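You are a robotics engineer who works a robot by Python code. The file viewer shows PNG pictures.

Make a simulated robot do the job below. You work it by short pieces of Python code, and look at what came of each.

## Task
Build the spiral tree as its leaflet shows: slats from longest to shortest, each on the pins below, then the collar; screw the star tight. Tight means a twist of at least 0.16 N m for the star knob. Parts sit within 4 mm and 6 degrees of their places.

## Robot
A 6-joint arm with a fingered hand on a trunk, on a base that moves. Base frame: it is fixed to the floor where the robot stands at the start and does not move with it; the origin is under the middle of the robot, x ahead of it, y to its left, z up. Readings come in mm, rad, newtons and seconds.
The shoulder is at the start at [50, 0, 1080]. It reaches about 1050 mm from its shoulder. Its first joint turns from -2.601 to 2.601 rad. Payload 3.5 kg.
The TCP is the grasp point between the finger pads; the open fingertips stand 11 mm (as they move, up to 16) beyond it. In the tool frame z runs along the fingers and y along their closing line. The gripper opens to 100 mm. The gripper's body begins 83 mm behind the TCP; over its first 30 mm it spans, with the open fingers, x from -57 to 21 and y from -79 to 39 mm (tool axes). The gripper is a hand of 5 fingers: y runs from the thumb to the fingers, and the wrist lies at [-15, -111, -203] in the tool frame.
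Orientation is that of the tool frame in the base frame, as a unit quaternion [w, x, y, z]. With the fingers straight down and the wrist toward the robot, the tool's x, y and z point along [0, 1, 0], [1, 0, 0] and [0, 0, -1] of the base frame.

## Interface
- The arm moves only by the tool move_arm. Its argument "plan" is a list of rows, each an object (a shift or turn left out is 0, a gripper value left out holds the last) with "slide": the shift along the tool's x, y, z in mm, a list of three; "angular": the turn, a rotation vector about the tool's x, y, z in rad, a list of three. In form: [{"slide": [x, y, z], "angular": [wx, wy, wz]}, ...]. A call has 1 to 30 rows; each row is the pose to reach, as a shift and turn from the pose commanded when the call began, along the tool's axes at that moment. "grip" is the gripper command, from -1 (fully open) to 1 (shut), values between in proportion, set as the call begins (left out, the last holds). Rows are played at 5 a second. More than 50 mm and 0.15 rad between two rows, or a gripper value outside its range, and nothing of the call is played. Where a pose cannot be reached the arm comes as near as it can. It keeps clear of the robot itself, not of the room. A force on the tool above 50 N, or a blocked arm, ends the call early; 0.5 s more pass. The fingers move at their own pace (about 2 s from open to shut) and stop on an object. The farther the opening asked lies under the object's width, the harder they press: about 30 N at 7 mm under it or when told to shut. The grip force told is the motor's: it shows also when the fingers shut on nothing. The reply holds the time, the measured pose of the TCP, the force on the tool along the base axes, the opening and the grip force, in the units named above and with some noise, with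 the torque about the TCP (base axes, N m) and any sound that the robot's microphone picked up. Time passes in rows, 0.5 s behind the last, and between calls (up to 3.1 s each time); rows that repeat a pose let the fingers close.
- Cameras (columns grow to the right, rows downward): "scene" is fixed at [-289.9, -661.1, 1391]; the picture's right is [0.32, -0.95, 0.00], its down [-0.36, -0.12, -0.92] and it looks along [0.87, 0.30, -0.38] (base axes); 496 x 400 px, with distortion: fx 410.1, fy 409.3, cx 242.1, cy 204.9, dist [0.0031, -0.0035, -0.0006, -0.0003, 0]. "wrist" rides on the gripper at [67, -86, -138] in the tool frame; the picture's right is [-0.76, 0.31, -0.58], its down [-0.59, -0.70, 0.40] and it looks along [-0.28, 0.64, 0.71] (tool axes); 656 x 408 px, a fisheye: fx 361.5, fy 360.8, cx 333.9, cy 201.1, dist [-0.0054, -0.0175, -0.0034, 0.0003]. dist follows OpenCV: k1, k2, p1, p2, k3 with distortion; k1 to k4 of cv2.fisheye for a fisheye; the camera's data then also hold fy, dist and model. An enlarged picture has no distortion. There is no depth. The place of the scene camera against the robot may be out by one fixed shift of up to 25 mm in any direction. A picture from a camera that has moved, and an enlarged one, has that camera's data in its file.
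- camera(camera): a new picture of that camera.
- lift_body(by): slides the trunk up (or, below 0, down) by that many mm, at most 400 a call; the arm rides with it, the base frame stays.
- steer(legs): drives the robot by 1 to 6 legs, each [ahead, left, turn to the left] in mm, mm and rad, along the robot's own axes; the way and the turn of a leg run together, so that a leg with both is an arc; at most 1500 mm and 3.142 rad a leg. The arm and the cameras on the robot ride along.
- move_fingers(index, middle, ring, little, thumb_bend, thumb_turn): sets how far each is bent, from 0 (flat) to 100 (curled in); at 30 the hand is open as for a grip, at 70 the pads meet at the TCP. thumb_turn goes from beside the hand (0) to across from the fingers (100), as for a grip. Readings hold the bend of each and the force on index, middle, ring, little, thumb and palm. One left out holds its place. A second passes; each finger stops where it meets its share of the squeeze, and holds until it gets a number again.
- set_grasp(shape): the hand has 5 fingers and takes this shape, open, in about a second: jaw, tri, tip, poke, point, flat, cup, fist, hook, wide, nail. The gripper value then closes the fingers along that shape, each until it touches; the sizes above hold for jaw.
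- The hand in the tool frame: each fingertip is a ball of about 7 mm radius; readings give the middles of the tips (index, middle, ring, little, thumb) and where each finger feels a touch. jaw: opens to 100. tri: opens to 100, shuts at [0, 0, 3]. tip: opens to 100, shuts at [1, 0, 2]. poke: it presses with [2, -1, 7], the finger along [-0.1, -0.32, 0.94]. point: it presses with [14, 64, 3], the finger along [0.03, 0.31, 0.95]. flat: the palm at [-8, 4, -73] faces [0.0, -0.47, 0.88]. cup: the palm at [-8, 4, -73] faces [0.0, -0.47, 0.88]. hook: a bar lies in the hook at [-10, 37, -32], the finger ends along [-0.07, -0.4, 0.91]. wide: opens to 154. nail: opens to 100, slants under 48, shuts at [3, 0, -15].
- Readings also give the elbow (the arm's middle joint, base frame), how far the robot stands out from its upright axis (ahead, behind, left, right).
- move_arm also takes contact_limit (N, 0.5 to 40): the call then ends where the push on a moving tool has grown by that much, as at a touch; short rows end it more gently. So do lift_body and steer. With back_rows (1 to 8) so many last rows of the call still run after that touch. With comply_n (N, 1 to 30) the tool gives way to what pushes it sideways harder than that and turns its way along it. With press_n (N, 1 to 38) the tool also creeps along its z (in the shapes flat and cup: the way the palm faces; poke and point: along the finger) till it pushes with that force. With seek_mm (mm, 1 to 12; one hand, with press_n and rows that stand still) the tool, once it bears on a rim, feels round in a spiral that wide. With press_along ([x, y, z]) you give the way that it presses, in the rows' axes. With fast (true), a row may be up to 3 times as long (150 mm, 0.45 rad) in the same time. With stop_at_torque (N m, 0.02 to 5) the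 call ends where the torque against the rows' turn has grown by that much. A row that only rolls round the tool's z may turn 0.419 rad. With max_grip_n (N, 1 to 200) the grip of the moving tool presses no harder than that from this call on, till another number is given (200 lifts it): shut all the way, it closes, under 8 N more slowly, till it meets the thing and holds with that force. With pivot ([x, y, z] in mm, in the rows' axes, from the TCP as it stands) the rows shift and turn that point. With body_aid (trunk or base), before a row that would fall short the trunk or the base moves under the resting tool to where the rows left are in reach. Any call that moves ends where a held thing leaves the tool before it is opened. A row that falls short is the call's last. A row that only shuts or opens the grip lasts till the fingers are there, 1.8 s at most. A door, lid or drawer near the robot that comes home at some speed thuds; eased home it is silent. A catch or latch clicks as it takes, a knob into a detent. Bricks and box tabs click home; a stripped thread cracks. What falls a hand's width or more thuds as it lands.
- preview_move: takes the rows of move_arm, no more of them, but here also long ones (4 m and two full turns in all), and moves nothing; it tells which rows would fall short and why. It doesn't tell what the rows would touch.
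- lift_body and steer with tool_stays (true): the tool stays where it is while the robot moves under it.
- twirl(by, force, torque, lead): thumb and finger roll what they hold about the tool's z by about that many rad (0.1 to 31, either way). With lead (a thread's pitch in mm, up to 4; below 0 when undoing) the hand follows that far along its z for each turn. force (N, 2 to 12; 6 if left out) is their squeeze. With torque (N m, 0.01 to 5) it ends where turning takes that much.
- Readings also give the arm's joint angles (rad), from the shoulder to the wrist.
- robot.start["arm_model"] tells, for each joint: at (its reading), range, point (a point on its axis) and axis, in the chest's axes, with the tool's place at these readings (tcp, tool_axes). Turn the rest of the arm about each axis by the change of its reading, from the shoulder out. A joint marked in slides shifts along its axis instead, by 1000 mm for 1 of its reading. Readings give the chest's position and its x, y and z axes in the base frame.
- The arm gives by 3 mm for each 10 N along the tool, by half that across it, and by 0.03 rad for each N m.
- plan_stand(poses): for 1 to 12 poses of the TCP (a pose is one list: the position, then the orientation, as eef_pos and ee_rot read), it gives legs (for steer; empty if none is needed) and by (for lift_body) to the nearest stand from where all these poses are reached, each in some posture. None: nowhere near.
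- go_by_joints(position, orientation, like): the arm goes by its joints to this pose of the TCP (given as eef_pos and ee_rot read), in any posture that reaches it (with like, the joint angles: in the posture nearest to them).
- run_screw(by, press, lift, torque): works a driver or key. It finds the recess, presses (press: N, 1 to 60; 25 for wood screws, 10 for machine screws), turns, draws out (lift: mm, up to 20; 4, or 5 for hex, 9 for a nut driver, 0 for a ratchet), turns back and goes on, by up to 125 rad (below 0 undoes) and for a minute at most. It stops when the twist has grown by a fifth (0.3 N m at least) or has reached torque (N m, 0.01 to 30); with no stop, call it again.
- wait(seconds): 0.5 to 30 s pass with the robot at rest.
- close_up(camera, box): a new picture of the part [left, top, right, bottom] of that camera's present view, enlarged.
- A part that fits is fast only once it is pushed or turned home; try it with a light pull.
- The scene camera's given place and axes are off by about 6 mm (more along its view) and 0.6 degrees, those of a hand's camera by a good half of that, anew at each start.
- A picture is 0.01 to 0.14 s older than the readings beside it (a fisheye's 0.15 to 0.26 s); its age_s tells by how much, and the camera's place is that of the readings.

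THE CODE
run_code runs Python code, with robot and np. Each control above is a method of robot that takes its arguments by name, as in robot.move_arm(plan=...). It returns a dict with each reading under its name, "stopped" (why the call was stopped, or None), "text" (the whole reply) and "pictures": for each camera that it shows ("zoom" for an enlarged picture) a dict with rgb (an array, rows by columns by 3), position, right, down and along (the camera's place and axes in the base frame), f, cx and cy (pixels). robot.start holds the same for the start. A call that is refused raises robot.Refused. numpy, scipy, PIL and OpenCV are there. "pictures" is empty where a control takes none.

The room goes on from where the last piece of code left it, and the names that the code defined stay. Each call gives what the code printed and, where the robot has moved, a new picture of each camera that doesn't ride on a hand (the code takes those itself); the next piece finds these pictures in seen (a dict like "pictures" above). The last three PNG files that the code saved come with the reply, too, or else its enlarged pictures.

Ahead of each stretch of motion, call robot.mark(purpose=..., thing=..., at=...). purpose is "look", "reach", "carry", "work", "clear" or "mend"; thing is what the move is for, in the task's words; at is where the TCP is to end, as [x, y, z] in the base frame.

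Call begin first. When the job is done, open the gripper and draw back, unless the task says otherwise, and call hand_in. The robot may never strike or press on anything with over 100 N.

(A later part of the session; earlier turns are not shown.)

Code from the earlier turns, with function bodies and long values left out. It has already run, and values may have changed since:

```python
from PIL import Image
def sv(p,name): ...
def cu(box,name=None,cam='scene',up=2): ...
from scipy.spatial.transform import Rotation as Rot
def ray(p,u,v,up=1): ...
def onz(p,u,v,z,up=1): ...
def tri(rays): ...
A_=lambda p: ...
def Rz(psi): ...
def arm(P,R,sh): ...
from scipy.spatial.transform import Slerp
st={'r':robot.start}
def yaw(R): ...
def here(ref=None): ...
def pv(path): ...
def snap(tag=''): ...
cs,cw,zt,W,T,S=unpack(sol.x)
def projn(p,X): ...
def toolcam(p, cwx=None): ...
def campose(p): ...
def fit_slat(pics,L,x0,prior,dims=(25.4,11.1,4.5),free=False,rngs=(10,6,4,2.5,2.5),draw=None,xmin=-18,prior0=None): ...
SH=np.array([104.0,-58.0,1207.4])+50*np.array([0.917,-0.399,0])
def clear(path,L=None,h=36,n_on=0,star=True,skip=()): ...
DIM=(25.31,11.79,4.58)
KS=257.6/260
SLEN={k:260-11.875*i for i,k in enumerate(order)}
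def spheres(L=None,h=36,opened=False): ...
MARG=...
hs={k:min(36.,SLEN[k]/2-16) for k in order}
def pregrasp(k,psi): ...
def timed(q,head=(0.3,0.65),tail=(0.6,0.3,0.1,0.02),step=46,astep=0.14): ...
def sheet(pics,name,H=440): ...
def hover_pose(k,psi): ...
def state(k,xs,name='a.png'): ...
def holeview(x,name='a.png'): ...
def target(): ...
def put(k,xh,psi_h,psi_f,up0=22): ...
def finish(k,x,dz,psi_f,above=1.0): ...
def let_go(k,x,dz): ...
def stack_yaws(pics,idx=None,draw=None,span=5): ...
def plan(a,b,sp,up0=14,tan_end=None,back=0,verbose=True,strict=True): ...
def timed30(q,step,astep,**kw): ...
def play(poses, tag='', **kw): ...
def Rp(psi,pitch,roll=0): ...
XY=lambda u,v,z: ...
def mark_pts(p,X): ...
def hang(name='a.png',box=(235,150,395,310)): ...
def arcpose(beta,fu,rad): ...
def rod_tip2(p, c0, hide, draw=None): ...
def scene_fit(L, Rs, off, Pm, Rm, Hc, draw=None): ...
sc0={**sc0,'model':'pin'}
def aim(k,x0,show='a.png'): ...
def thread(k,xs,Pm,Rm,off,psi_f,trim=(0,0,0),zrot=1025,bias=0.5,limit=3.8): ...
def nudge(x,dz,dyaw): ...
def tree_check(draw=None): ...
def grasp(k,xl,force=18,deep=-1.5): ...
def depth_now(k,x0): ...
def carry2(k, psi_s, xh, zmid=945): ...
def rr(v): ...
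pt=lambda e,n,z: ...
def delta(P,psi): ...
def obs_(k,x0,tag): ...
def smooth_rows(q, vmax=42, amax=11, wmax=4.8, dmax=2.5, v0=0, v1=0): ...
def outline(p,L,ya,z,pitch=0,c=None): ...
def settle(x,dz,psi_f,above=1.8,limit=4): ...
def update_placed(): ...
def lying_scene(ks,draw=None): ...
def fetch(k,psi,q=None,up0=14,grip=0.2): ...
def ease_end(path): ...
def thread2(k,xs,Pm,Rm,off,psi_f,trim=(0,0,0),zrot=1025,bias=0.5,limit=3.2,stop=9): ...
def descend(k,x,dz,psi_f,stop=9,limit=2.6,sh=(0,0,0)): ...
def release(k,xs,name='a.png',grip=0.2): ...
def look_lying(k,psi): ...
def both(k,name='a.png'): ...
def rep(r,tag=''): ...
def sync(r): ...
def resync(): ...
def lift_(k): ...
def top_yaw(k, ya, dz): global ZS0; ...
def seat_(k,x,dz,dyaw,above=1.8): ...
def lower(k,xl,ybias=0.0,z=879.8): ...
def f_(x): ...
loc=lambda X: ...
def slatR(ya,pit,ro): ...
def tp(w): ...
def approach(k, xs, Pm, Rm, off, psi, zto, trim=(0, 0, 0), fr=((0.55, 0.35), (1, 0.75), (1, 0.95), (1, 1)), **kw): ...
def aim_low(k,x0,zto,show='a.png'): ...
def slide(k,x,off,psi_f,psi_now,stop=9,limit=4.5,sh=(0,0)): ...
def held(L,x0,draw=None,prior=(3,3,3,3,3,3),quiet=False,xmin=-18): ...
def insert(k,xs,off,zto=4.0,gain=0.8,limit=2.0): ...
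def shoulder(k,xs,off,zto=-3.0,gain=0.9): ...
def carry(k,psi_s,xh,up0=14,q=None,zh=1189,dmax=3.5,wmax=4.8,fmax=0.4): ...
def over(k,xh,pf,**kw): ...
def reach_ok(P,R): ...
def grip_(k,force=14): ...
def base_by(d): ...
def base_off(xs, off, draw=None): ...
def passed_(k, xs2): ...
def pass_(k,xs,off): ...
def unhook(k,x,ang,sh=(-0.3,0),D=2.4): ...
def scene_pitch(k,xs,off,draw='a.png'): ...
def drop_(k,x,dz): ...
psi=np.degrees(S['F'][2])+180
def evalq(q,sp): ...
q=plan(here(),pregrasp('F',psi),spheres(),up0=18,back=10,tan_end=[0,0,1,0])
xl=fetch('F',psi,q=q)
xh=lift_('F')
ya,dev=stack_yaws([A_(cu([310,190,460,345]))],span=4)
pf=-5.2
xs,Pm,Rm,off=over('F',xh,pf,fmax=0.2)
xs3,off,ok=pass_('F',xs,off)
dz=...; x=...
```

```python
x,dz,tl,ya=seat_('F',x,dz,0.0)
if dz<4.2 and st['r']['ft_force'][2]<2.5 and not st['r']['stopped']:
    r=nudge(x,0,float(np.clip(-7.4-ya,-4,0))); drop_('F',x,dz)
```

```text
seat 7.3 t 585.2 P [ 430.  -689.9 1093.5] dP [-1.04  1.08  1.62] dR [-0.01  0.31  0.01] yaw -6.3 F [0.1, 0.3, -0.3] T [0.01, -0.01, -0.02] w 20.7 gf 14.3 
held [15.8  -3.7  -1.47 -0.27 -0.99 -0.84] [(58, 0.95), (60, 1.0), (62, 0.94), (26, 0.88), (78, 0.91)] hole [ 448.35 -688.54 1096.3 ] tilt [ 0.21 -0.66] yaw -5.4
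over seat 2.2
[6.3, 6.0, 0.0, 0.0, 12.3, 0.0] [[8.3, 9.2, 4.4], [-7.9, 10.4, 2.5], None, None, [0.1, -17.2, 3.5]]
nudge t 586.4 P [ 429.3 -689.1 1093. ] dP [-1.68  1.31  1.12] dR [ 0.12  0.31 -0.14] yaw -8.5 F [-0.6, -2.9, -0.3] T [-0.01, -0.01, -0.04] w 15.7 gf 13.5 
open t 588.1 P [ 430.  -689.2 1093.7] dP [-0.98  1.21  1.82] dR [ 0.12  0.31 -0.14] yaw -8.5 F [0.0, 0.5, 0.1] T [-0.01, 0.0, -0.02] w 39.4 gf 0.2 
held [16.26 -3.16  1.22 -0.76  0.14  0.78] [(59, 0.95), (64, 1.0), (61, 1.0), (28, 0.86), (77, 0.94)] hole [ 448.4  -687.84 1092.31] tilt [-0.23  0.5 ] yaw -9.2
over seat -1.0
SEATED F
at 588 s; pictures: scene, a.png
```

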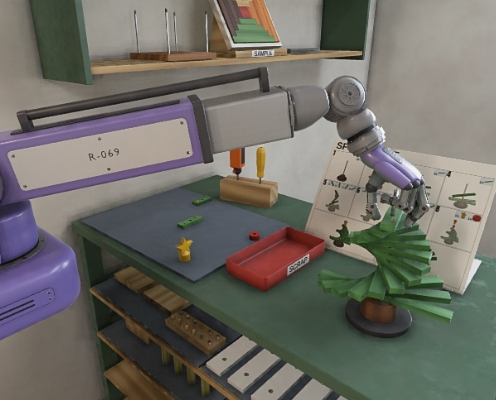

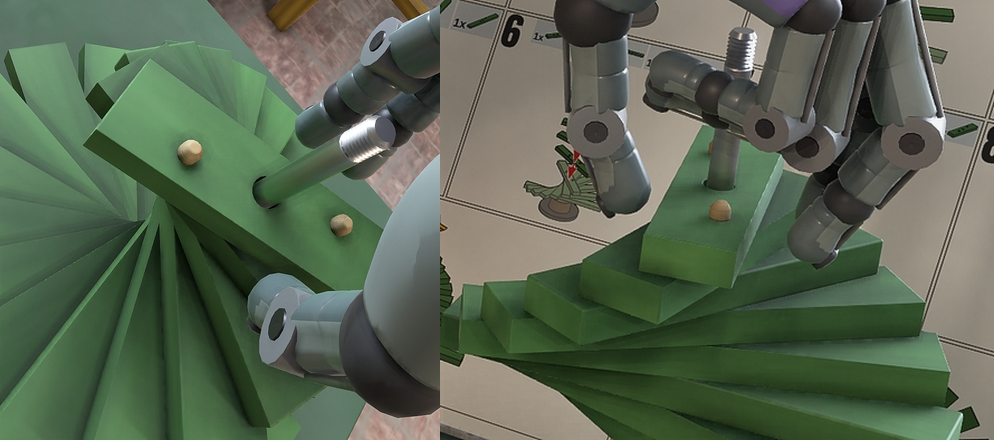

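```python
psi=np.degrees(S['K'][2]); resync(); MARG['in']=20
q=plan(here(),pregrasp('K',psi),spheres(),up0=18,back=10,tan_end=[0,0,1,0]); MARG['in']=50
xl=fetch('K',psi,q=q)
r=lower('K',xl,z=880.2); r=grip_('K',14); xh=lift_('K'); both('K')
ya,dev=stack_yaws([A_(cu([310,190,460,345]))],span=4,draw='b.png'); print(dev.round(1))
```

```text
plan cost 997 len 933 {'rod': 20, 'mat': 6, 'tree': 7, 'in': 21, 'pitch': 16}  
reach 22 t 593.5 P [ 712.6 -127.5  905.9] dP [ 2.01  0.77 -0.1 ] dR [0.   0.   0.08] yaw -20.5 F [0.1, 0.2, -0.5] T [0.01, -0.03, -0.01] w 39.4 gf 0.0 
lying [12.67  4.26 24.95 -0.22  0.15  1.09] vs [12.9   1.14 25.47] [(58, 1.0), (58, 1.0), (58, 1.0), (27, 0.89), (96, 1.0)]
down t 594.9 P [ 708.4 -132.4  881.2] dP [ 0.74 -0.97  2.02] dR [ 0.09 -0.13  0.23] yaw -21.5 F [-0.9, 0.7, 4.3] T [0.09, -0.03, 0.02] w 39.9 gf 0.1 
[0.0, 0.5, 0.1, 0.0, 3.3, 0.0] [None, [-13.4, 28.0, 11.8], None, None, [3.6, -30.8, 12.1]]
grip t 596.9 P [ 708.5 -132.5  881.3] dP [ 0.84 -1.07  1.69] dR [ 0.09 -0.13  0.23] yaw -21.5 F [0.0, 0.6, 4.3] T [0.06, -0.05, 0.02] w 19.6 gf 13.7 
[6.4, 7.6, 0.0, 0.0, 17.5, 0.0] [[7.7, 9.2, 4.6], [-7.4, 8.7, 3.8], None, None, [-0.2, -17.8, 5.0]]
lift t 597.8 P [ 709.8 -131.   889.1] dP [2.14 0.43 0.49] dR [-0.02 -0.11  0.36] yaw -21.3 F [0.0, 0.4, -0.7] T [0.01, -0.01, 0.02] w 19.4 gf 13.0 
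[6.7, 7.5, 0.1, 0.1, 14.1, 0.1] [[8.8, 9.7, 4.3], [-8.5, 8.4, 3.6], None, None, [-0.9, -16.0, 2.6]]
held [13.13 -2.58 -0.43  0.31  1.02  0.1 ] [(40, 1.0), (40, 1.0), (40, 1.0), (28, 0.86), (96, 1.0)] hole [ 723.62 -134.14  890.47] tilt [0.25 1.07] yaw -21.5
[ 0.6  1.5  0.5 -0.5 -0.  -0.6 -0.6 -0.5 -1.1 -2.9 -1.4 -1.5  0.7 -1.3 -2.9]
at 598 s; pictures: scene, a.png, b.png
```

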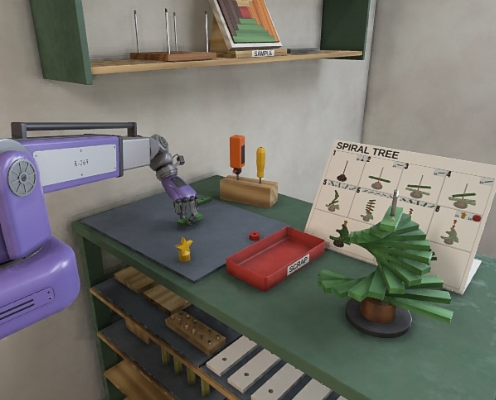

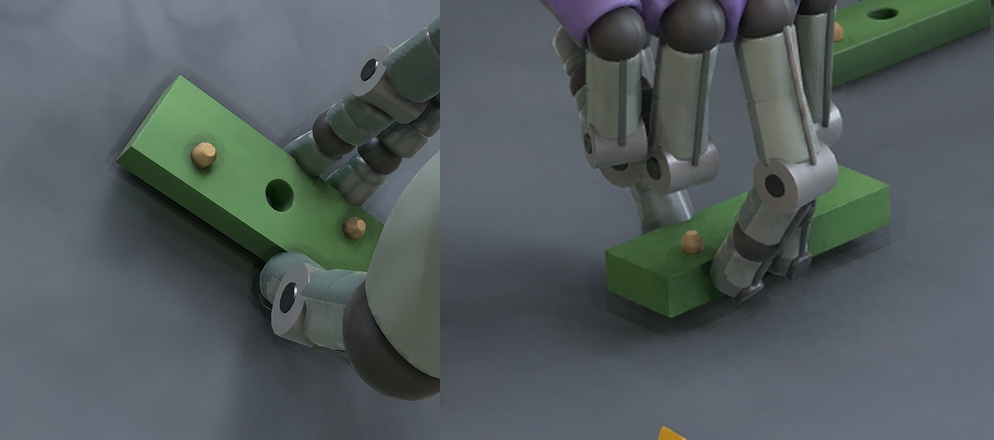

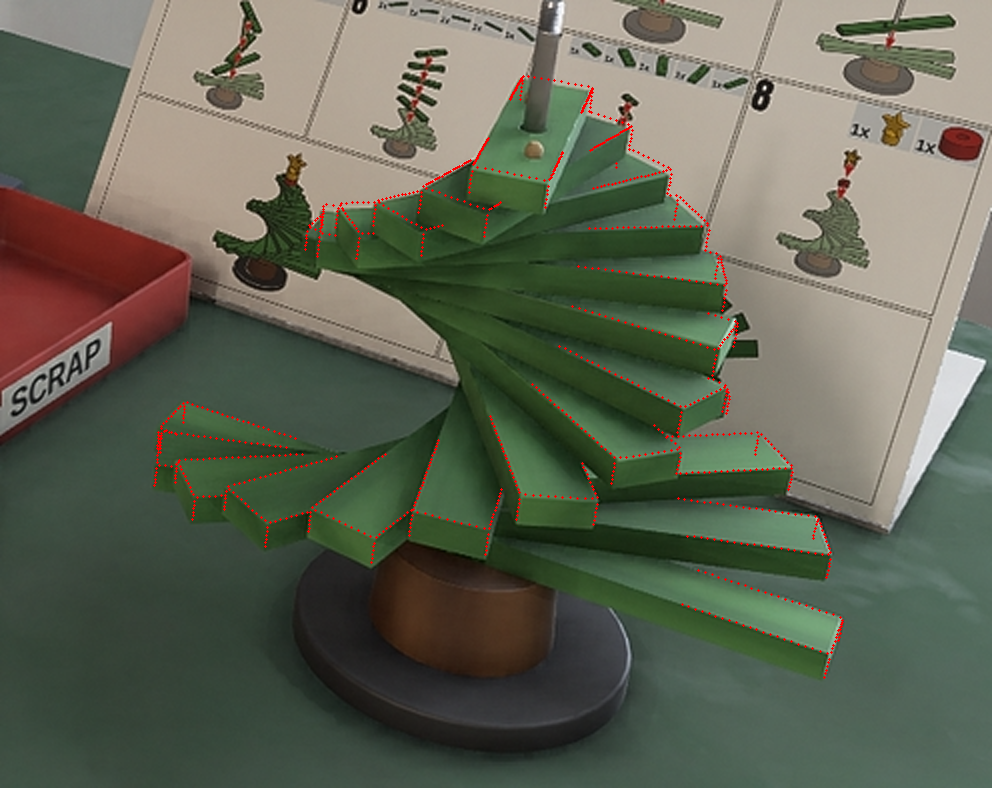

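```python
pf=11.0
def over(k,xh,pf,**kw):
    r=carry(k,pf,xh,**kw)
    xs,Pm,Rm,off,ok=aim(k,xh,'b.png')
    if not ok: print('aim unsure')
    if np.abs(off[:2]).max()>6: raise Exception('aim')
    xs[3]*=0.6
    r=approach(k,xs,Pm,Rm,off,pf,18 if ok else 21,fr=((0.6,0.27),(1,0.65),(1,0.91),(1,1))); print(r['joint angles'])
    return aim_low(k,xs,17.5 if ok else 21)
xs,Pm,Rm,off=over('K',xh,pf,fmax=0.4)
bo=base_off(xs,off)
```

```text
plan cost 934 len 929 {'rod': 20, 'mat': 3, 'pitch': 17}  
carry 29 f 0.3 t 604.8 P [ 431.6 -692.  1188.7] dP [-3.31  0.86 -0.3 ] dR [-0.1  -0.13 -0.53] yaw 10.6 F [0.4, 1.0, 0.0] T [-0.03, 0.01, -0.01] w 17.0 gf 14.2 
[7.6, 6.9, 0.1, 0.0, 14.4, 0.0] [[8.9, 9.2, 4.6], [-8.6, 8.6, 3.8], None, None, [0.5, -16.6, 2.6]]
held [13.27 -3.14  0.13 -0.32 -0.11  0.81] [(38, 0.97), (40, 1.0), (40, 1.0), (26, 0.88), (89, 0.98)] hole [ 444.24 -687.19 1188.85] tilt [-0.63 -0.02] yaw 9.8
tip [ 446.62 -688.02] (np.float64(0.6), np.float64(-5.45), np.float64(0.45), 0.82, 0.57) wrist off [-2.38  0.83 46.61] scene shift [ 1.31 -0.5 ] (105, 181) left [ 0.66 -0.3 ] => off [-2.41  1.48 46.42]
approach t 606.0 P [ 432.7 -693.2 1159.6] dP [-4.75  1.4  -0.95] dR [-0.16 -0.04 -0.  ] yaw 12.3 F [0.8, 0.2, 1.0] T [0.01, 0.02, -0.03] w 17.1 gf 14.3 
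[0.688, 1.834, 0.0, 0.124, -0.164, -1.215, 0.267]
held [13.28 -3.15  0.1  -0.26  0.11  0.7 ] [(38, 0.97), (40, 1.0), (40, 1.0), (28, 0.89), (88, 0.94)] hole [ 446.93 -687.29 1161.08] tilt [0.13 0.18] yaw 11.6
low: wrist lateral -0.85 [ 0.93 -0.38] width 7.629717386830627 34 scene [0.99 1.63] (95, 176) left [0.04 0.07] => off [-0.4   1.25 19.03]
base: hole over base [-1.    0.05] score 1.21
at 606 s; pictures: scene, b.png, a.png
```

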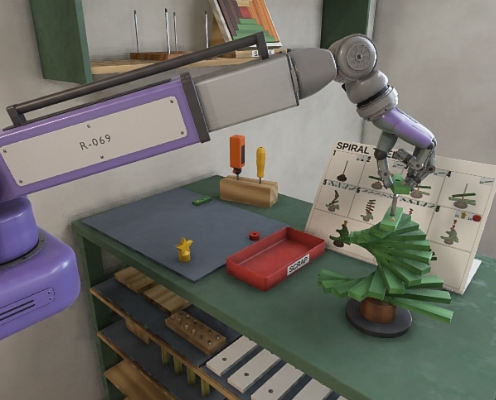

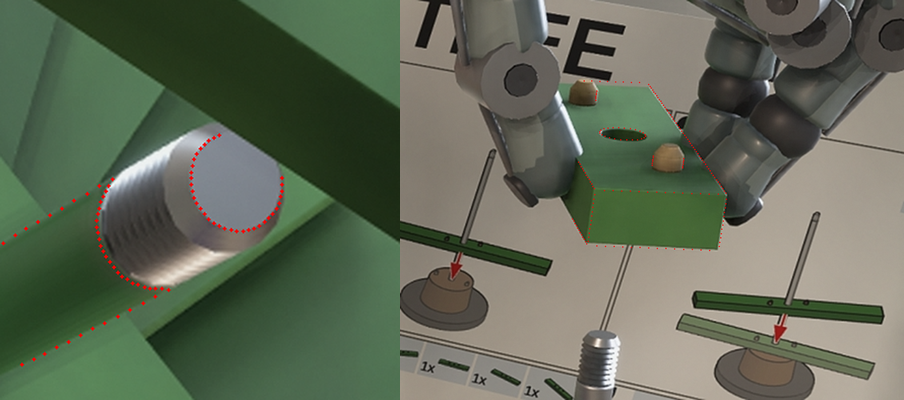

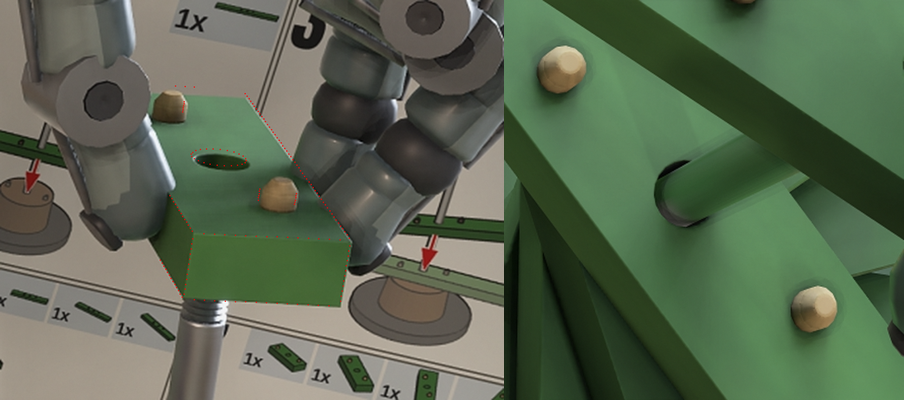

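```python
off[:]=[-0.5,1.05,18.6]
xs3,off,ok=pass_('K',xs,off); print(ok)
if ok:
    r=slide('K',xs3,off,pf,yaw(campose(snap())[1])-xs3[5],sh=-0.3*off[:2]); x,dz,tl,ya=state('K',xs3,'b.png'); print(r['finger forces'])
```

```text
insert t 607.8 P [ 434.5 -695.1 1144.6] dP [-3.35  0.34 -1.35] dR [-0.16 -0.04 -0.  ] yaw 12.3 F [0.4, 0.3, -0.5] T [0.03, -0.01, -0.01] w 16.3 gf 13.9 
held [13.35 -3.47  0.21 -0.79  0.23 -0.21] [(40, 0.97), (40, 1.0), (40, 1.0), (27, 0.89), (96, 1.0)] hole [ 448.11 -688.03 1144.7 ] tilt [-0.52  0.44] yaw 12.5
low: wrist lateral -0.15 [ 0.93 -0.38] width 7.869883801627841 31 scene [ 0.3  -0.75] (65, 169) left [ 0.01 -0.03] => off [-0.04  0.34  3.51]
in-hand change [ 0.1 -0.3  0.1 -0.5  0.1 -0.9] [6.7, 7.1, 0.0, 0.0, 13.9, 0.0] [0.688, 1.808, 0.0, 0.12, -0.166, -1.19, 0.272]
shoulder t 609.4 P [ 434.5 -695.8 1143. ] dP [-3.38 -0.05  3.56] dR [-0.14 -0.16 -0.  ] yaw 12.3 F [0.7, 0.3, 0.9] T [0.07, -0.01, -0.03] w 16.3 gf 13.5 STOP stopped in row 5: the force on the tool changed by as much as was asked; the commanded pose now lies on the row's line, as far along as the tool got
held [13.17 -3.79 -0.32 -0.87  1.68 -0.79] [(40, 0.97), (40, 1.0), (40, 1.0), (27, 1.0), (96, 1.0)] hole [ 448.03 -689.09 1142.76] tilt [-0.56  1.79] yaw 13.1
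low: wrist lateral 0.47 [ 0.92 -0.38] width 7.900835449905102 26 scene [-0.41  3.23] (72, 165) left [-0.01  0.14] => off [ 0.34 -0.57  1.3 ]
in-hand change [-0.2 -0.3 -0.5 -0.1  1.4 -0.6] [6.8, 7.8, 0.1, 0.0, 14.9, 0.0] [0.688, 1.803, 0.0, 0.122, -0.164, -1.185, 0.272]
False
at 609 s; pictures: scene, a.png
```

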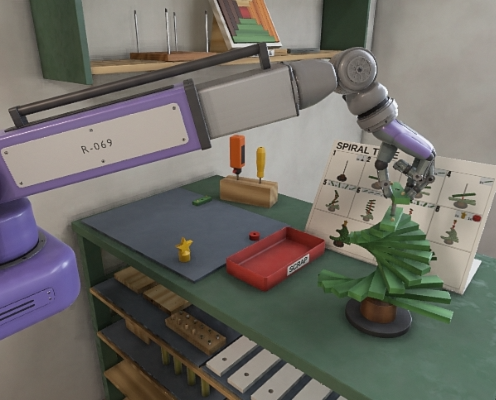

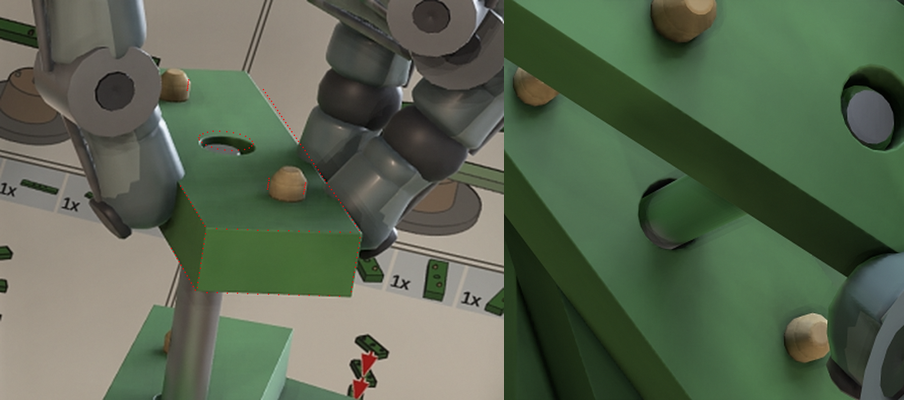

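```python
xs4,off=unhook('K',xs3,0.0,sh=(-0.4,-0.9),D=3.0)
```

```text
unhook t 610.6 P [ 433.5 -695.3 1138.6] dP [-0.41 -0.29 -1.4 ] dR [-0.01  0.11  0.  ] yaw 12.3 F [0.0, -0.4, -0.4] T [0.02, -0.03, 0.0] w 16.4 gf 14.2 
held [13.21 -3.9   0.05 -1.25 -0.86 -0.75] [(39, 0.95), (40, 1.0), (39, 1.0), (28, 1.0), (80, 0.71)] hole [ 447.14 -687.6  1140.74] tilt [-0.87 -0.78] yaw 13.1
low: wrist lateral -0.07 [ 0.92 -0.38] width 7.552540024908363 20 scene [ 0.55 -0.99] (91, 169) left [ 0.02 -0.04] => off [ 0.13  0.54 -3.06]
[ 0.  -0.1  0.4 -0.4 -2.5  0. ] [7.2, 7.2, 0.1, 0.0, 14.6, 0.0]
at 611 s; pictures: scene, a.png
```

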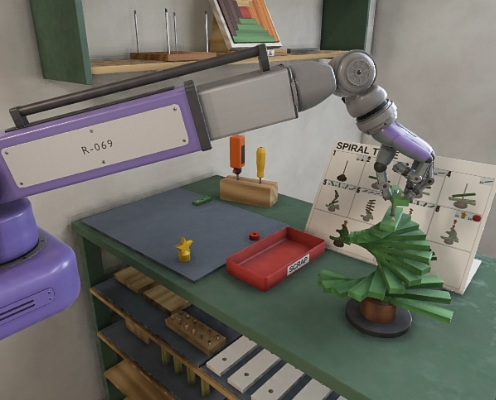

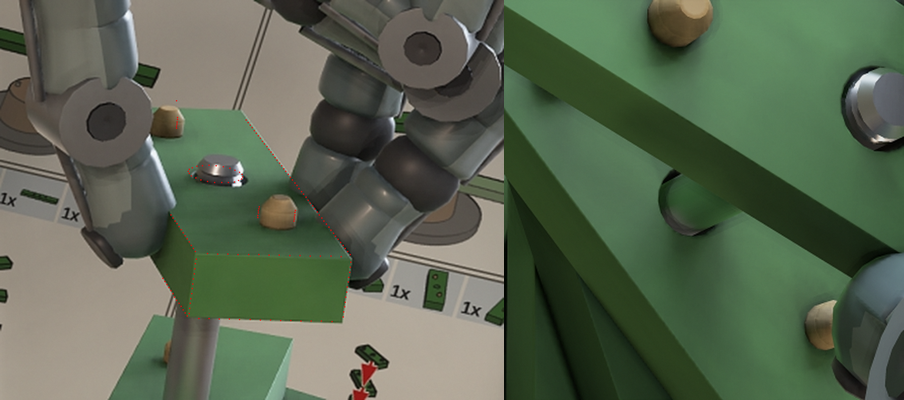

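```python
r=slide('K',xs4,off,pf,13.1,sh=(0,-0.2)); x,dz,tl,ya=state('K',xs4); print(r['finger forces'])
if abs(ya-pf)<2.5 and 6.5<dz<13:
    x,dz,tl,ya=seat_('K',x,dz,pf-ya)
```

```text
slide t 612.1 P [ 434.2 -694.3 1114.1] dP [ 0.53  0.47 -1.36] dR [ 0.1   0.25 -0.43] yaw 9.8 F [-0.7, -1.1, 1.0] T [-0.01, 0.0, -0.02] w 16.4 gf 14.4 
held [13.66 -3.5   0.16 -1.21  0.34  0.47] [(54, 0.85), (56, 1.0), (53, 0.96), (28, 0.86), (80, 0.85)] hole [ 448.9  -688.69 1115.11] tilt [-0.88  0.29] yaw 9.5
over seat 9.0
[7.4, 7.0, 0.0, 0.0, 14.5, 0.0]
seat 7.2 t 613.4 P [ 434.8 -694.  1106.5] dP [ 0.97  1.09 -1.74] dR [ 0.1   0.13 -0.06] yaw 11.6 F [0.4, -1.0, 1.0] T [0.03, 0.01, -0.04] w 16.0 gf 14.0 
held [13.33 -3.6   0.02 -0.5   0.88 -0.26] [(50, 0.9), (55, 1.0), (52, 0.92), (28, 0.96), (85, 0.81)] hole [ 447.66 -687.1  1108.17] tilt [-0.03  0.93] yaw 11.8
over seat 1.8
[7.8, 6.9, 0.1, 0.0, 13.9, 0.0] [[9.0, 9.2, 4.3], [-9.0, 8.4, 4.2], None, None, [-1.3, -17.0, 2.4]]
at 613 s; pictures: scene, a.png
```

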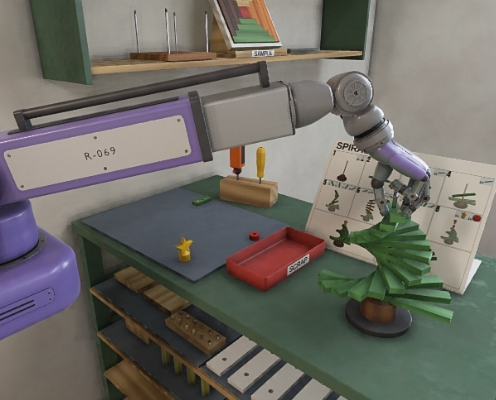

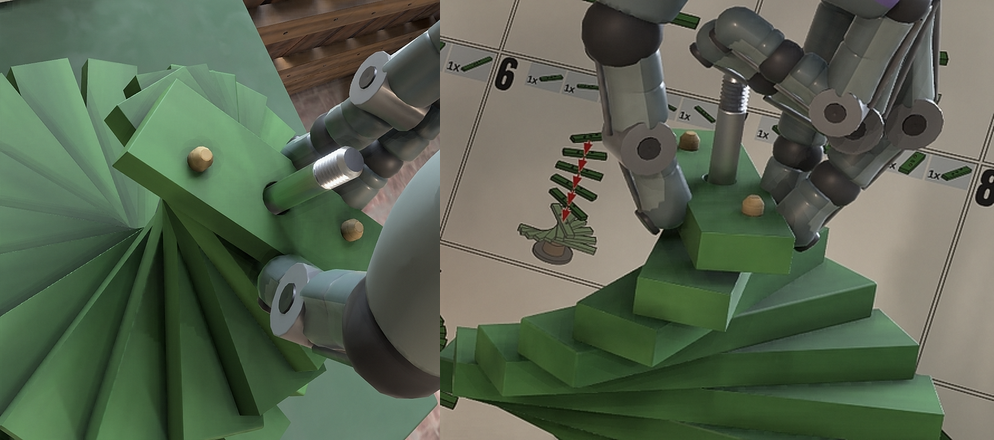

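```python
r=nudge(x,0.4,1.5); drop_('K',x,dz)
```

```text
nudge t 614.6 P [ 433.7 -694.5 1106. ] dP [-0.29  0.91 -1.84] dR [ 0.09  0.24 -0.52] yaw 12.6 F [-0.9, 0.1, 0.1] T [0.0, -0.04, -0.03] w 14.4 gf 14.4 
open t 616.5 P [ 433.5 -694.5 1106.2] dP [-0.49  0.91 -1.64] dR [ 0.1   0.13 -0.53] yaw 12.6 F [-0.5, -1.1, -0.2] T [-0.02, 0.02, -0.01] w 41.2 gf 0.1 
held [13.15 -3.12  3.19 -0.89  1.07 -1.42] [(53, 0.96), (58, 1.0), (56, 0.96), (28, 1.0), (79, 0.84)] hole [ 446.9  -688.33 1103.61] tilt [-0.47  1.04] yaw 14.1
over seat -2.2
SEATED K
at 616 s; pictures: scene, a.png
```

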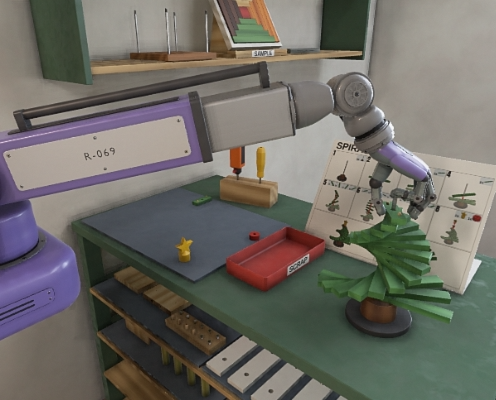

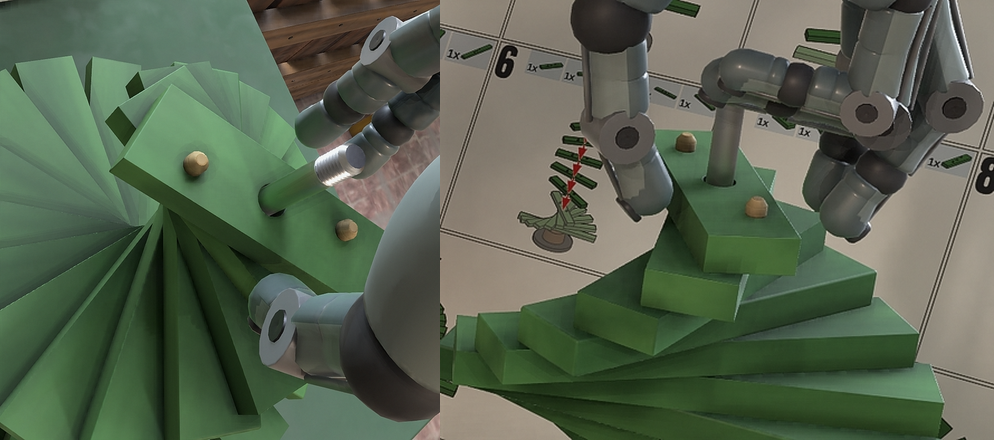

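```python
psi=np.degrees(S['H'][2]); resync(); MARG['in']=20
q=plan(here(),pregrasp('H',psi),spheres(),up0=18,back=8,tan_end=[0,0,1,0]); MARG['in']=50
xl=fetch('H',psi,q=q)
r=lower('H',xl,z=880.4); r=grip_('H',14); xh=lift_('H'); both('H')
ya,dev=stack_yaws([A_(cu([310,185,460,345]))],span=4); print(dev.round(1))
```

```text
plan cost 1195 len 1139 {'rod': 17, 'driver': 40, 'mat': 6, 'tree': 8, 'out': 25, 'pitch': 14}  
reach 26 t 622.4 P [879.5 -92.2 908. ] dP [-0.49  0.25  2.  ] dR [-0.04 -0.22 -0.05] yaw -22.3 F [-0.2, -0.3, -0.6] T [-0.01, -0.01, 0.0] w 41.2 gf 0.1 
lying [11.32  3.4  26.04 -0.15 -0.17  0.14] vs [11.37  0.17 26.03] [(52, 1.0), (52, 1.0), (52, 1.0), (28, 1.0), (88, 0.77)]
down t 623.5 P [877.  -95.1 880.6] dP [ 0.11 -0.28  1.97] dR [-0.04 -0.22  0.09] yaw -22.3 F [0.1, -0.4, 0.7] T [-0.03, -0.03, -0.02] w 41.2 gf 0.0 
[0.1, 0.0, 0.0, 0.0, 0.3, 0.0] None
touch t 623.9 P [877.  -94.9 880.4] dP [ 0.11 -0.08  2.67] dR [-0.04 -0.22  0.09] yaw -22.3 F [0.0, -0.6, 1.4] T [0.03, -0.05, -0.01] w 41.1 gf 0.1 
[0.1, 0.4, 0.0, 0.0, 2.1, 0.0]
grip t 625.9 P [876.8 -95.3 880.5] dP [-0.09 -0.48  2.77] dR [ 0.07 -0.25  0.09] yaw -22.3 F [1.0, 0.2, 2.1] T [0.07, -0.06, -0.03] w 21.7 gf 14.1 
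[6.6, 5.8, 0.1, 0.1, 14.8, 0.0] [[9.1, 10.0, 4.5], [-8.4, 9.7, 3.2], None, None, [1.7, -17.0, 4.1]]
lift t 627.0 P [877.6 -95.5 888. ] dP [ 0.71 -0.68  1.27] dR [-0.04 -0.22  0.09] yaw -22.3 F [0.5, 0.0, -0.5] T [0.01, 0.02, 0.0] w 21.1 gf 13.5 
[6.8, 5.8, 0.1, 0.0, 12.6, 0.1] [[8.7, 10.1, 4.3], [-9.2, 10.7, 2.8], None, None, [0.0, -16.4, 2.9]]
held [14.58 -2.05  0.48 -0.02  0.49 -0.98] [(34, 1.0), (34, 1.0), (34, 0.97), (28, 1.0), (87, 0.55)] hole [891.61 -98.65 888.61] tilt [-0.02  0.61] yaw -21.2
[ 0.5  1.7  0.5 -0.5 -0.  -0.6 -0.6 -0.5 -1.1 -2.9 -1.4 -1.   0.7 -0.9 -0.4 -1.6]
at 627 s; pictures: scene, a.png
```

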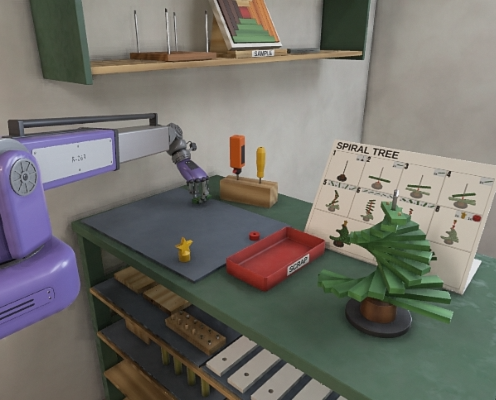

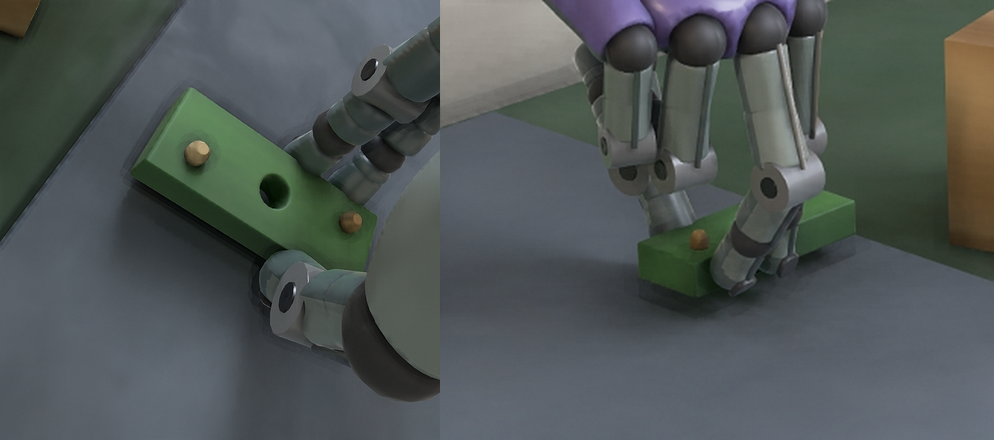

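```python
pf=33.1
xs,Pm,Rm,off=over('H',xh,pf,fmax=0.2)
bo=base_off(xs,off)
```

```text
plan cost 1104 len 1097 {'rod': 21, 'shelf': 44, 'driver': 35, 'mat': 2, 'out': 27, 'pitch': 14}  
carry A 13 f 0.0 t 629.1 P [ 829.1 -163.8  949.4] dP [ 63.47  82.32 -53.17] dR [ 0.14  0.34 -7.75] yaw -16.0 F [0.2, 0.3, 0.1] T [0.02, 0.0, 0.0] w 5.2 gf 0.0 STOP stopped in row 9: the held thing left the tool; the commanded pose is now the measured one
Traceback (most recent call last):
  File "code221", line 2, in <module>
    xs,Pm,Rm,off=over('H',xh,pf,fmax=0.2)
                 ~~~~^^^^^^^^^^^^^^^^^^^^
  File "code215", line 3, in over
    r=carry(k,pf,xh,**kw)
Exception: stopped in row 9: the held thing left the tool; the commanded pose is now the measured one
at 629 s; pictures: scene
```

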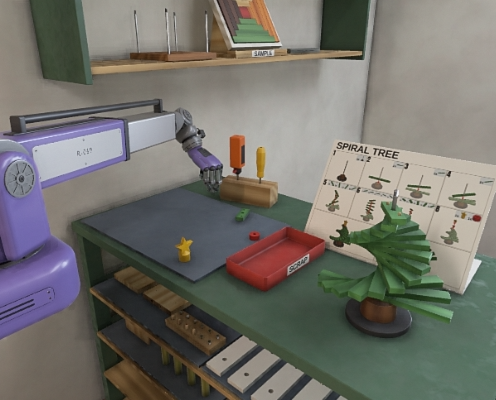

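```python
print(st['r']['text'])
pa=cu([215,195,275,243]); sheet([pa],'a.png',H=800); sv(snap(),'b.png')
```

```text
clock: 629.1
eef_pos: [829.1, -163.8, 949.4]
ee_rot: [-0.001, 0.99, -0.139, -0.003]
ft_force: [0.2, 0.3, 0.1]
ft_torque: [0.02, 0.0, 0.0]
width: 5.2
grip_force: 0.0
shape: tri
bend: [67.0, 69.0, 94.0, 96.0, 68.0, 100.0]
finger forces: [0.0, 0.1, 0.0, 0.1, 0.1, 0.0]
fingertips: [[7.4, 9.9, 3.0], [-9.3, 7.6, 3.7], [-24.0, -16.7, -42.0], [-32.7, -17.1, -48.9], [-0.5, -10.8, 3.8]]
joint angles: [-0.433, 1.496, 0.0, 0.237, -0.614, -1.693, 1.857]
elbow: [743.8, -56.8, 1157.8]
joints allow a turn about the tool's z of: [0.698, -4.014]
trunk travel left (down, up): [-703.0, 7.0]
robot x, y, heading: [80.8, -48.5, -0.409]
stands out: [800.0, 340.0, 363.0, 310.0]
chest position: [84.7, -49.6, 1207.4]
chest axes: [[0.9172, -0.3983, -0.0011], [0.3983, 0.9172, -0.0016], [0.0017, 0.001, 1.0]]
stopped in row 9: the held thing left the tool; the commanded pose is now the measured one
at 629 s; pictures: a.png, b.png
```

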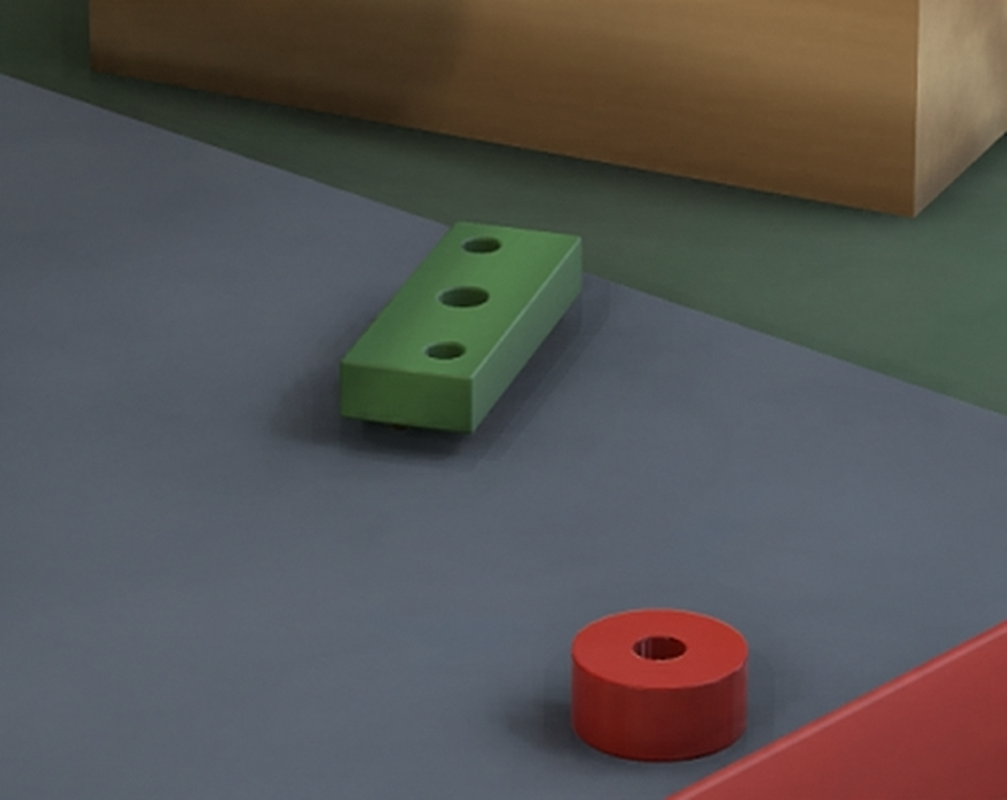

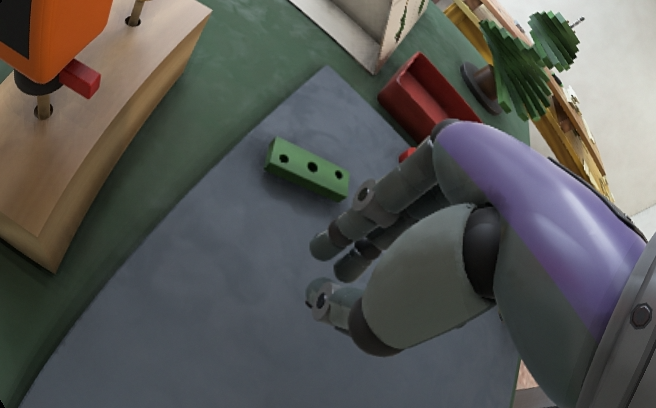

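```python
p=A_(pa); s=pa['rgb'].shape[0]/800
for zt in (884,886.8):
    H=onz(p,464*s,297*s,zt); c1=onz(p,342*s,364*s,zt); c2=onz(p,472*s,378*s,zt); c3=onz(p,581*s,236*s,zt); d=c3-c2; print(H,np.degrees(np.arctan2(d[1],d[0])),np.linalg.norm(d),np.linalg.norm(c2-c1))
print('pin foot',onz(p,400*s,430*s,869.3))
pw_=A_(snap()); X,e=tri([ray(p,464*s,297*s),ray(pw_,312,167)]); print(X,e)
```

```text
[ 822.31 -267.03  884.  ] 1.2645351178697173 69.61446419889863 24.77487000131338
[ 816.24 -269.11  886.8 ] 1.2645351178696973 69.23557952345239 24.640029940591944
pin foot [ 792.04 -264.81  869.3 ]
[ 816.75 -269.55  886.98] [np.float64(0.6513650173603399), np.float64(0.6513650173605424)]
at 629 s; pictures: none, as the robot has not moved
```

```python
import inspect
r=st['r']; print(r['text'][:2500])
p=robot.camera(camera='scene')['pictures']['scene']; 
im=Image.fromarray(np.asarray(p['rgb']).astype('uint8')).resize((992,800),Image.LANCZOS); im.save('a.png')
pw=snap(); sv(pw,'b.png')
u=projn(A_(sc0),np.array([[816.5,-269.3,886.9]]))[0]; print(u)
ps=cu([int(u[0]-40),int(u[1]-35),int(u[0]+40),int(u[1]+30)]); sv(ps,'c.png')
print(S['H'],SLEN['H'],hs['H'],DIM,KS)
```

```text
clock: 629.1
eef_pos: [829.1, -163.8, 949.4]
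ee_rot: [-0.001, 0.99, -0.139, -0.003]
ft_force: [0.2, 0.3, 0.1]
ft_torque: [0.02, 0.0, 0.0]
width: 5.2
grip_force: 0.0
shape: tri
bend: [67.0, 69.0, 94.0, 96.0, 68.0, 100.0]
finger forces: [0.0, 0.1, 0.0, 0.1, 0.1, 0.0]
fingertips: [[7.4, 9.9, 3.0], [-9.3, 7.6, 3.7], [-24.0, -16.7, -42.0], [-32.7, -17.1, -48.9], [-0.5, -10.8, 3.8]]
joint angles: [-0.433, 1.496, 0.0, 0.237, -0.614, -1.693, 1.857]
elbow: [743.8, -56.8, 1157.8]
joints allow a turn about the tool's z of: [0.698, -4.014]
trunk travel left (down, up): [-703.0, 7.0]
robot x, y, heading: [80.8, -48.5, -0.409]
stands out: [800.0, 340.0, 363.0, 310.0]
chest position: [84.7, -49.6, 1207.4]
chest axes: [[0.9172, -0.3983, -0.0011], [0.3983, 0.9172, -0.0016], [0.0017, 0.001, 1.0]]
stopped in row 9: the held thing left the tool; the commanded pose is now the measured one
[242.72 212.77]
[892.03 -97.36  -0.39  70.39] 70.0 13 (25.31, 11.79, 4.58) 0.9907692307692308
at 629 s; pictures: a.png, b.png, c.png
```

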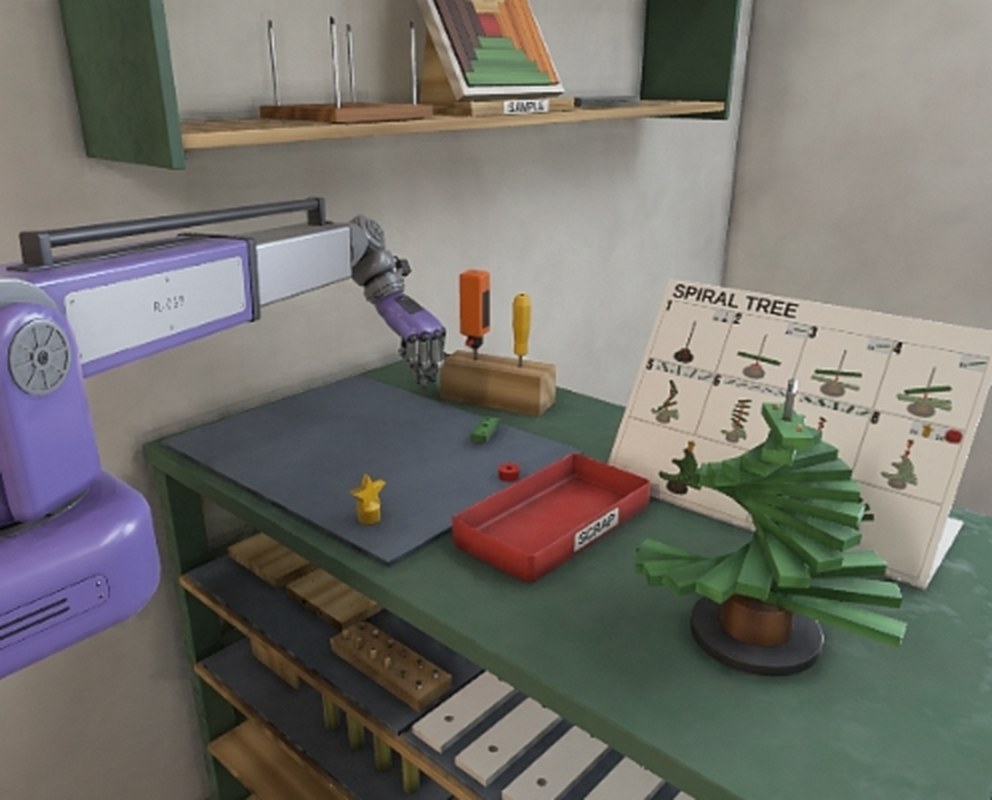

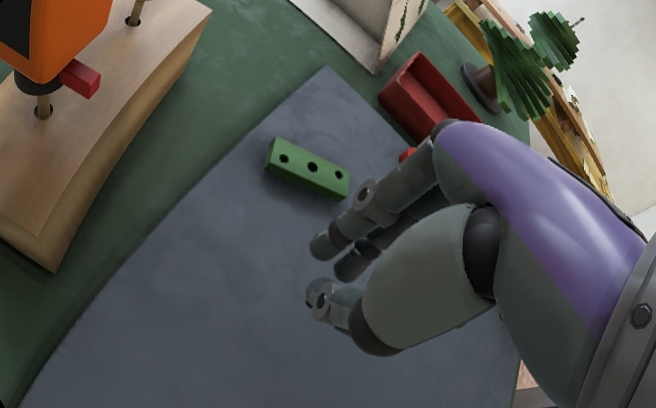

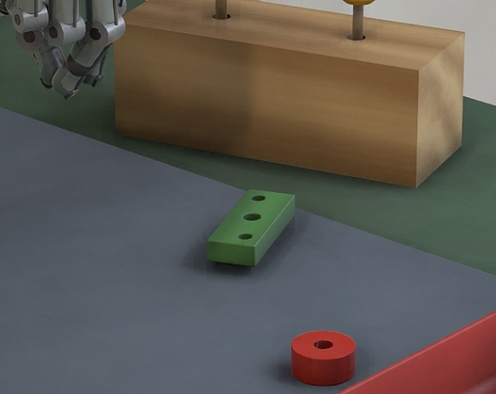

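```python
psi=1.3; e=np.array([np.cos(np.radians(psi)),np.sin(np.radians(psi)),0])
CH=np.array([816.5,-269.3,886.9]); PP=CH-20*e-[0,0,5.9]
robot.mark(purpose='mend',thing='slat 17 (upside down)',at=[float(a) for a in PP+[0,0,3]])
r=robot.set_grasp(shape='tip'); rep(r,'tip'); print(r['fingertips'],r['bend'],r['width'])
Ra=Rp(psi,25); Pa=PP-Ra.apply([1,0,3]); Ppre=Pa+[0,0,26]
G=np.array([700,-255,922.]); Rb=Rp(psi,-47)
print(pv([(Ppre,Ra),(Pa,Ra),(Pa+[0,0,50],Rp(psi,0)),(G+[0,0,15],Rb),(G,Rb),(G+[43,0,-7],Rp(psi,-20)),(G+[62,0,-29],Rp(psi,0))])['text'])
for P,R in [(Ppre,Ra),(Pa,Ra),(G,Rb)]: print(arm(P,R,SH),clear([(P,R)]))
Image.new('RGB',(8,8)).save('a.png')
```

```text
tip t 630.2 P [ 828.4 -163.4  949.7] dP [-0.7  0.4  0.3] dR [ 0.11 -0.02 -0.  ] yaw -16.0 F [0.5, 0.2, 1.3] T [0.0, 0.01, 0.0] w 100.4 gf 0.0 
[[1.9, 54.6, -0.4], [-9.0, -11.5, -29.0], [-23.6, -16.9, -40.7], [-33.6, -16.1, -48.0], [0.2, -54.5, 4.0]] [33.0, 89.0, 94.0, 96.0, 30.0, 100.0] 100.4
every row is in reach
fingertips at the last pose, as now bent (base frame): [[765.0, -308.0, 893.0], [752.0, -243.0, 922.0], [737.0, -238.0, 934.0], [728.0, -239.0, 941.0], [760.0, -199.0, 889.0]]
(np.float64(580.7788140178114), np.float64(54.42813725835576), np.float64(-11.930597171950645)) {'rod': 459, 'shelf': 154, 'wall': 295, 'driver': 78, 'leaf': 140, 'tray': 88, 'star': 132}
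(np.float64(586.705445850784), np.float64(52.561492276822975), np.float64(-14.415605835330807)) {'rod': 459, 'shelf': 164, 'wall': 295, 'driver': 78, 'leaf': 140, 'tray': 76, 'star': 112}
(np.float64(720.5455616153894), np.float64(113.2065666193757), np.float64(-10.845923248006708)) {'rod': 465, 'shelf': 129, 'wall': 222, 'driver': 55, 'leaf': 155, 'tray': 82, 'star': 135}
at 630 s; pictures: scene, a.png
```

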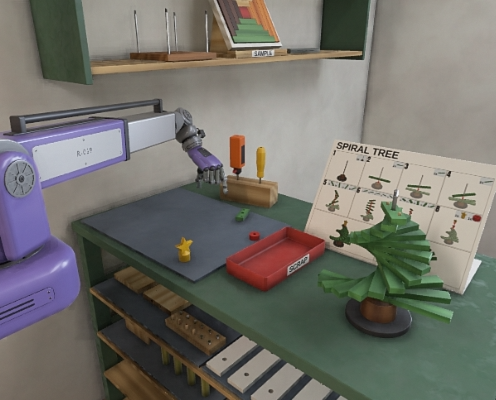

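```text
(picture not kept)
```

```python
def ss(n): t=np.arange(1,n+1)/n; return t*t*(3-2*t)
P0=st['P'].copy(); sl=Slerp([0,1],Rot.concatenate([st['R'],Ra]))
rows=[(np.r_[P0[:2]+(Ppre-P0)[:2]*f,P0[2]+(Ppre-P0)[2]*f**1.8],sl(f)) for f in ss(9)]
r=play(rows,'pre',grip=0.12); print(r['fingertips'],r['width'])
pz=cu([170,150,400,380],cam='wrist'); pw=cu([30,40,340,330],cam='wrist'); Pm,Rm=campose(pz)
x0=np.r_[Rm.inv().apply(CH-Pm),np.degrees((Rm.inv()*Rz(psi)).as_rotvec())]; print(x0)
Lh=SLEN['H']*KS
C8=np.array([[sx*Lh/2,sy*12.65,z] for sx in(-1,1) for sy in(-1,1) for z in (0,11.8)]+[[0,0,0]])
sheet([mark_pts(dict(pw),CH+Rz(psi).apply(C8)) if False else pw],'a.png',H=600)
```

```text
pre t 632.5 P [ 793.8 -271.   909.1] dP [-0.53 -1.2  -0.2 ] dR [-0.02 -0.07 -0.13] yaw 1.2 F [0.0, -0.3, 0.2] T [0.01, 0.01, 0.01] w 44.2 gf 0.0 
[[0.1, 28.3, 4.0], [-8.7, -10.8, -32.6], [-23.6, -16.9, -40.7], [-33.6, -16.1, -48.0], [0.3, -30.6, 3.6]] 44.2
[  9.78   1.5   29.38  -0.07 -25.03  -0.13]
at 633 s; pictures: scene, a.png
```

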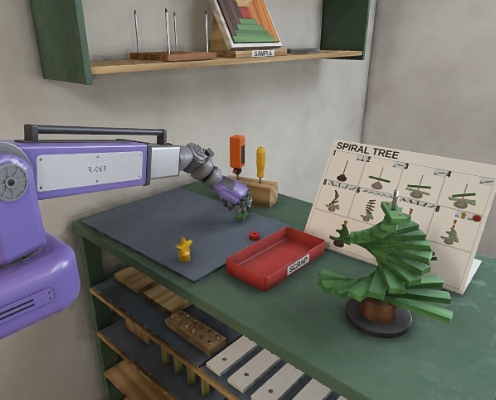

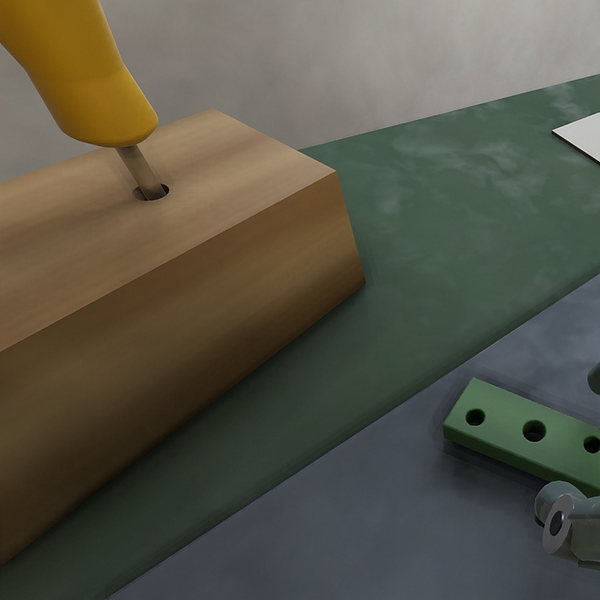

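```python
pz=cu([230,190,400,340],cam='wrist'); pw=cu([200,150,420,370],cam='wrist')
x,q=fit_slat([toolcam(pz),toolcam(pw)],Lh,x0,[3,3,3,0.2,0.2,2],dims=DIM,rngs=(14,8,4,2.5,2.5),draw='a.png',xmin=-25)
print(x[:6],q); Pm,Rm=campose(pz); print(Pm+Rm.apply(x[:3]), yaw(Rm*Rot.from_rotvec(np.radians(x[3:6]))))
x2,q=fit_slat([toolcam(pz),toolcam(pw)],Lh,x0,[0.8,3,0.3,0.2,0.2,2],dims=DIM,rngs=(14,8,4,2.5,2.5),xmin=-25)
print(x2[:6],q); print(Pm+Rm.apply(x2[:3]), yaw(Rm*Rot.from_rotvec(np.radians(x2[3:6]))))
u=projn(A_(sc0),CH[None])[0]; ps=cu([int(u[0]-35),int(u[1]-35),int(u[0]+35),int(u[1]+22)]); sv(ps,'c.png')
```

```text
[  9.26   3.37  29.9   -0.21 -25.26   0.45] {0: (60, 1.0), 1: (52, 1.0), 2: (51, 0.96), 3: (25, 1.0), 4: (80, 0.44)}
[ 816.29 -271.17  886.21] 0.7053237645594076
[  9.27   3.35  29.86  -0.21 -25.29   0.46] {0: (60, 1.0), 1: (51, 1.0), 2: (51, 0.96), 3: (25, 1.0), 4: (80, 0.45)}
[ 816.28 -271.15  886.25] 0.6914337692553428
at 633 s; pictures: a.png, c.png
```

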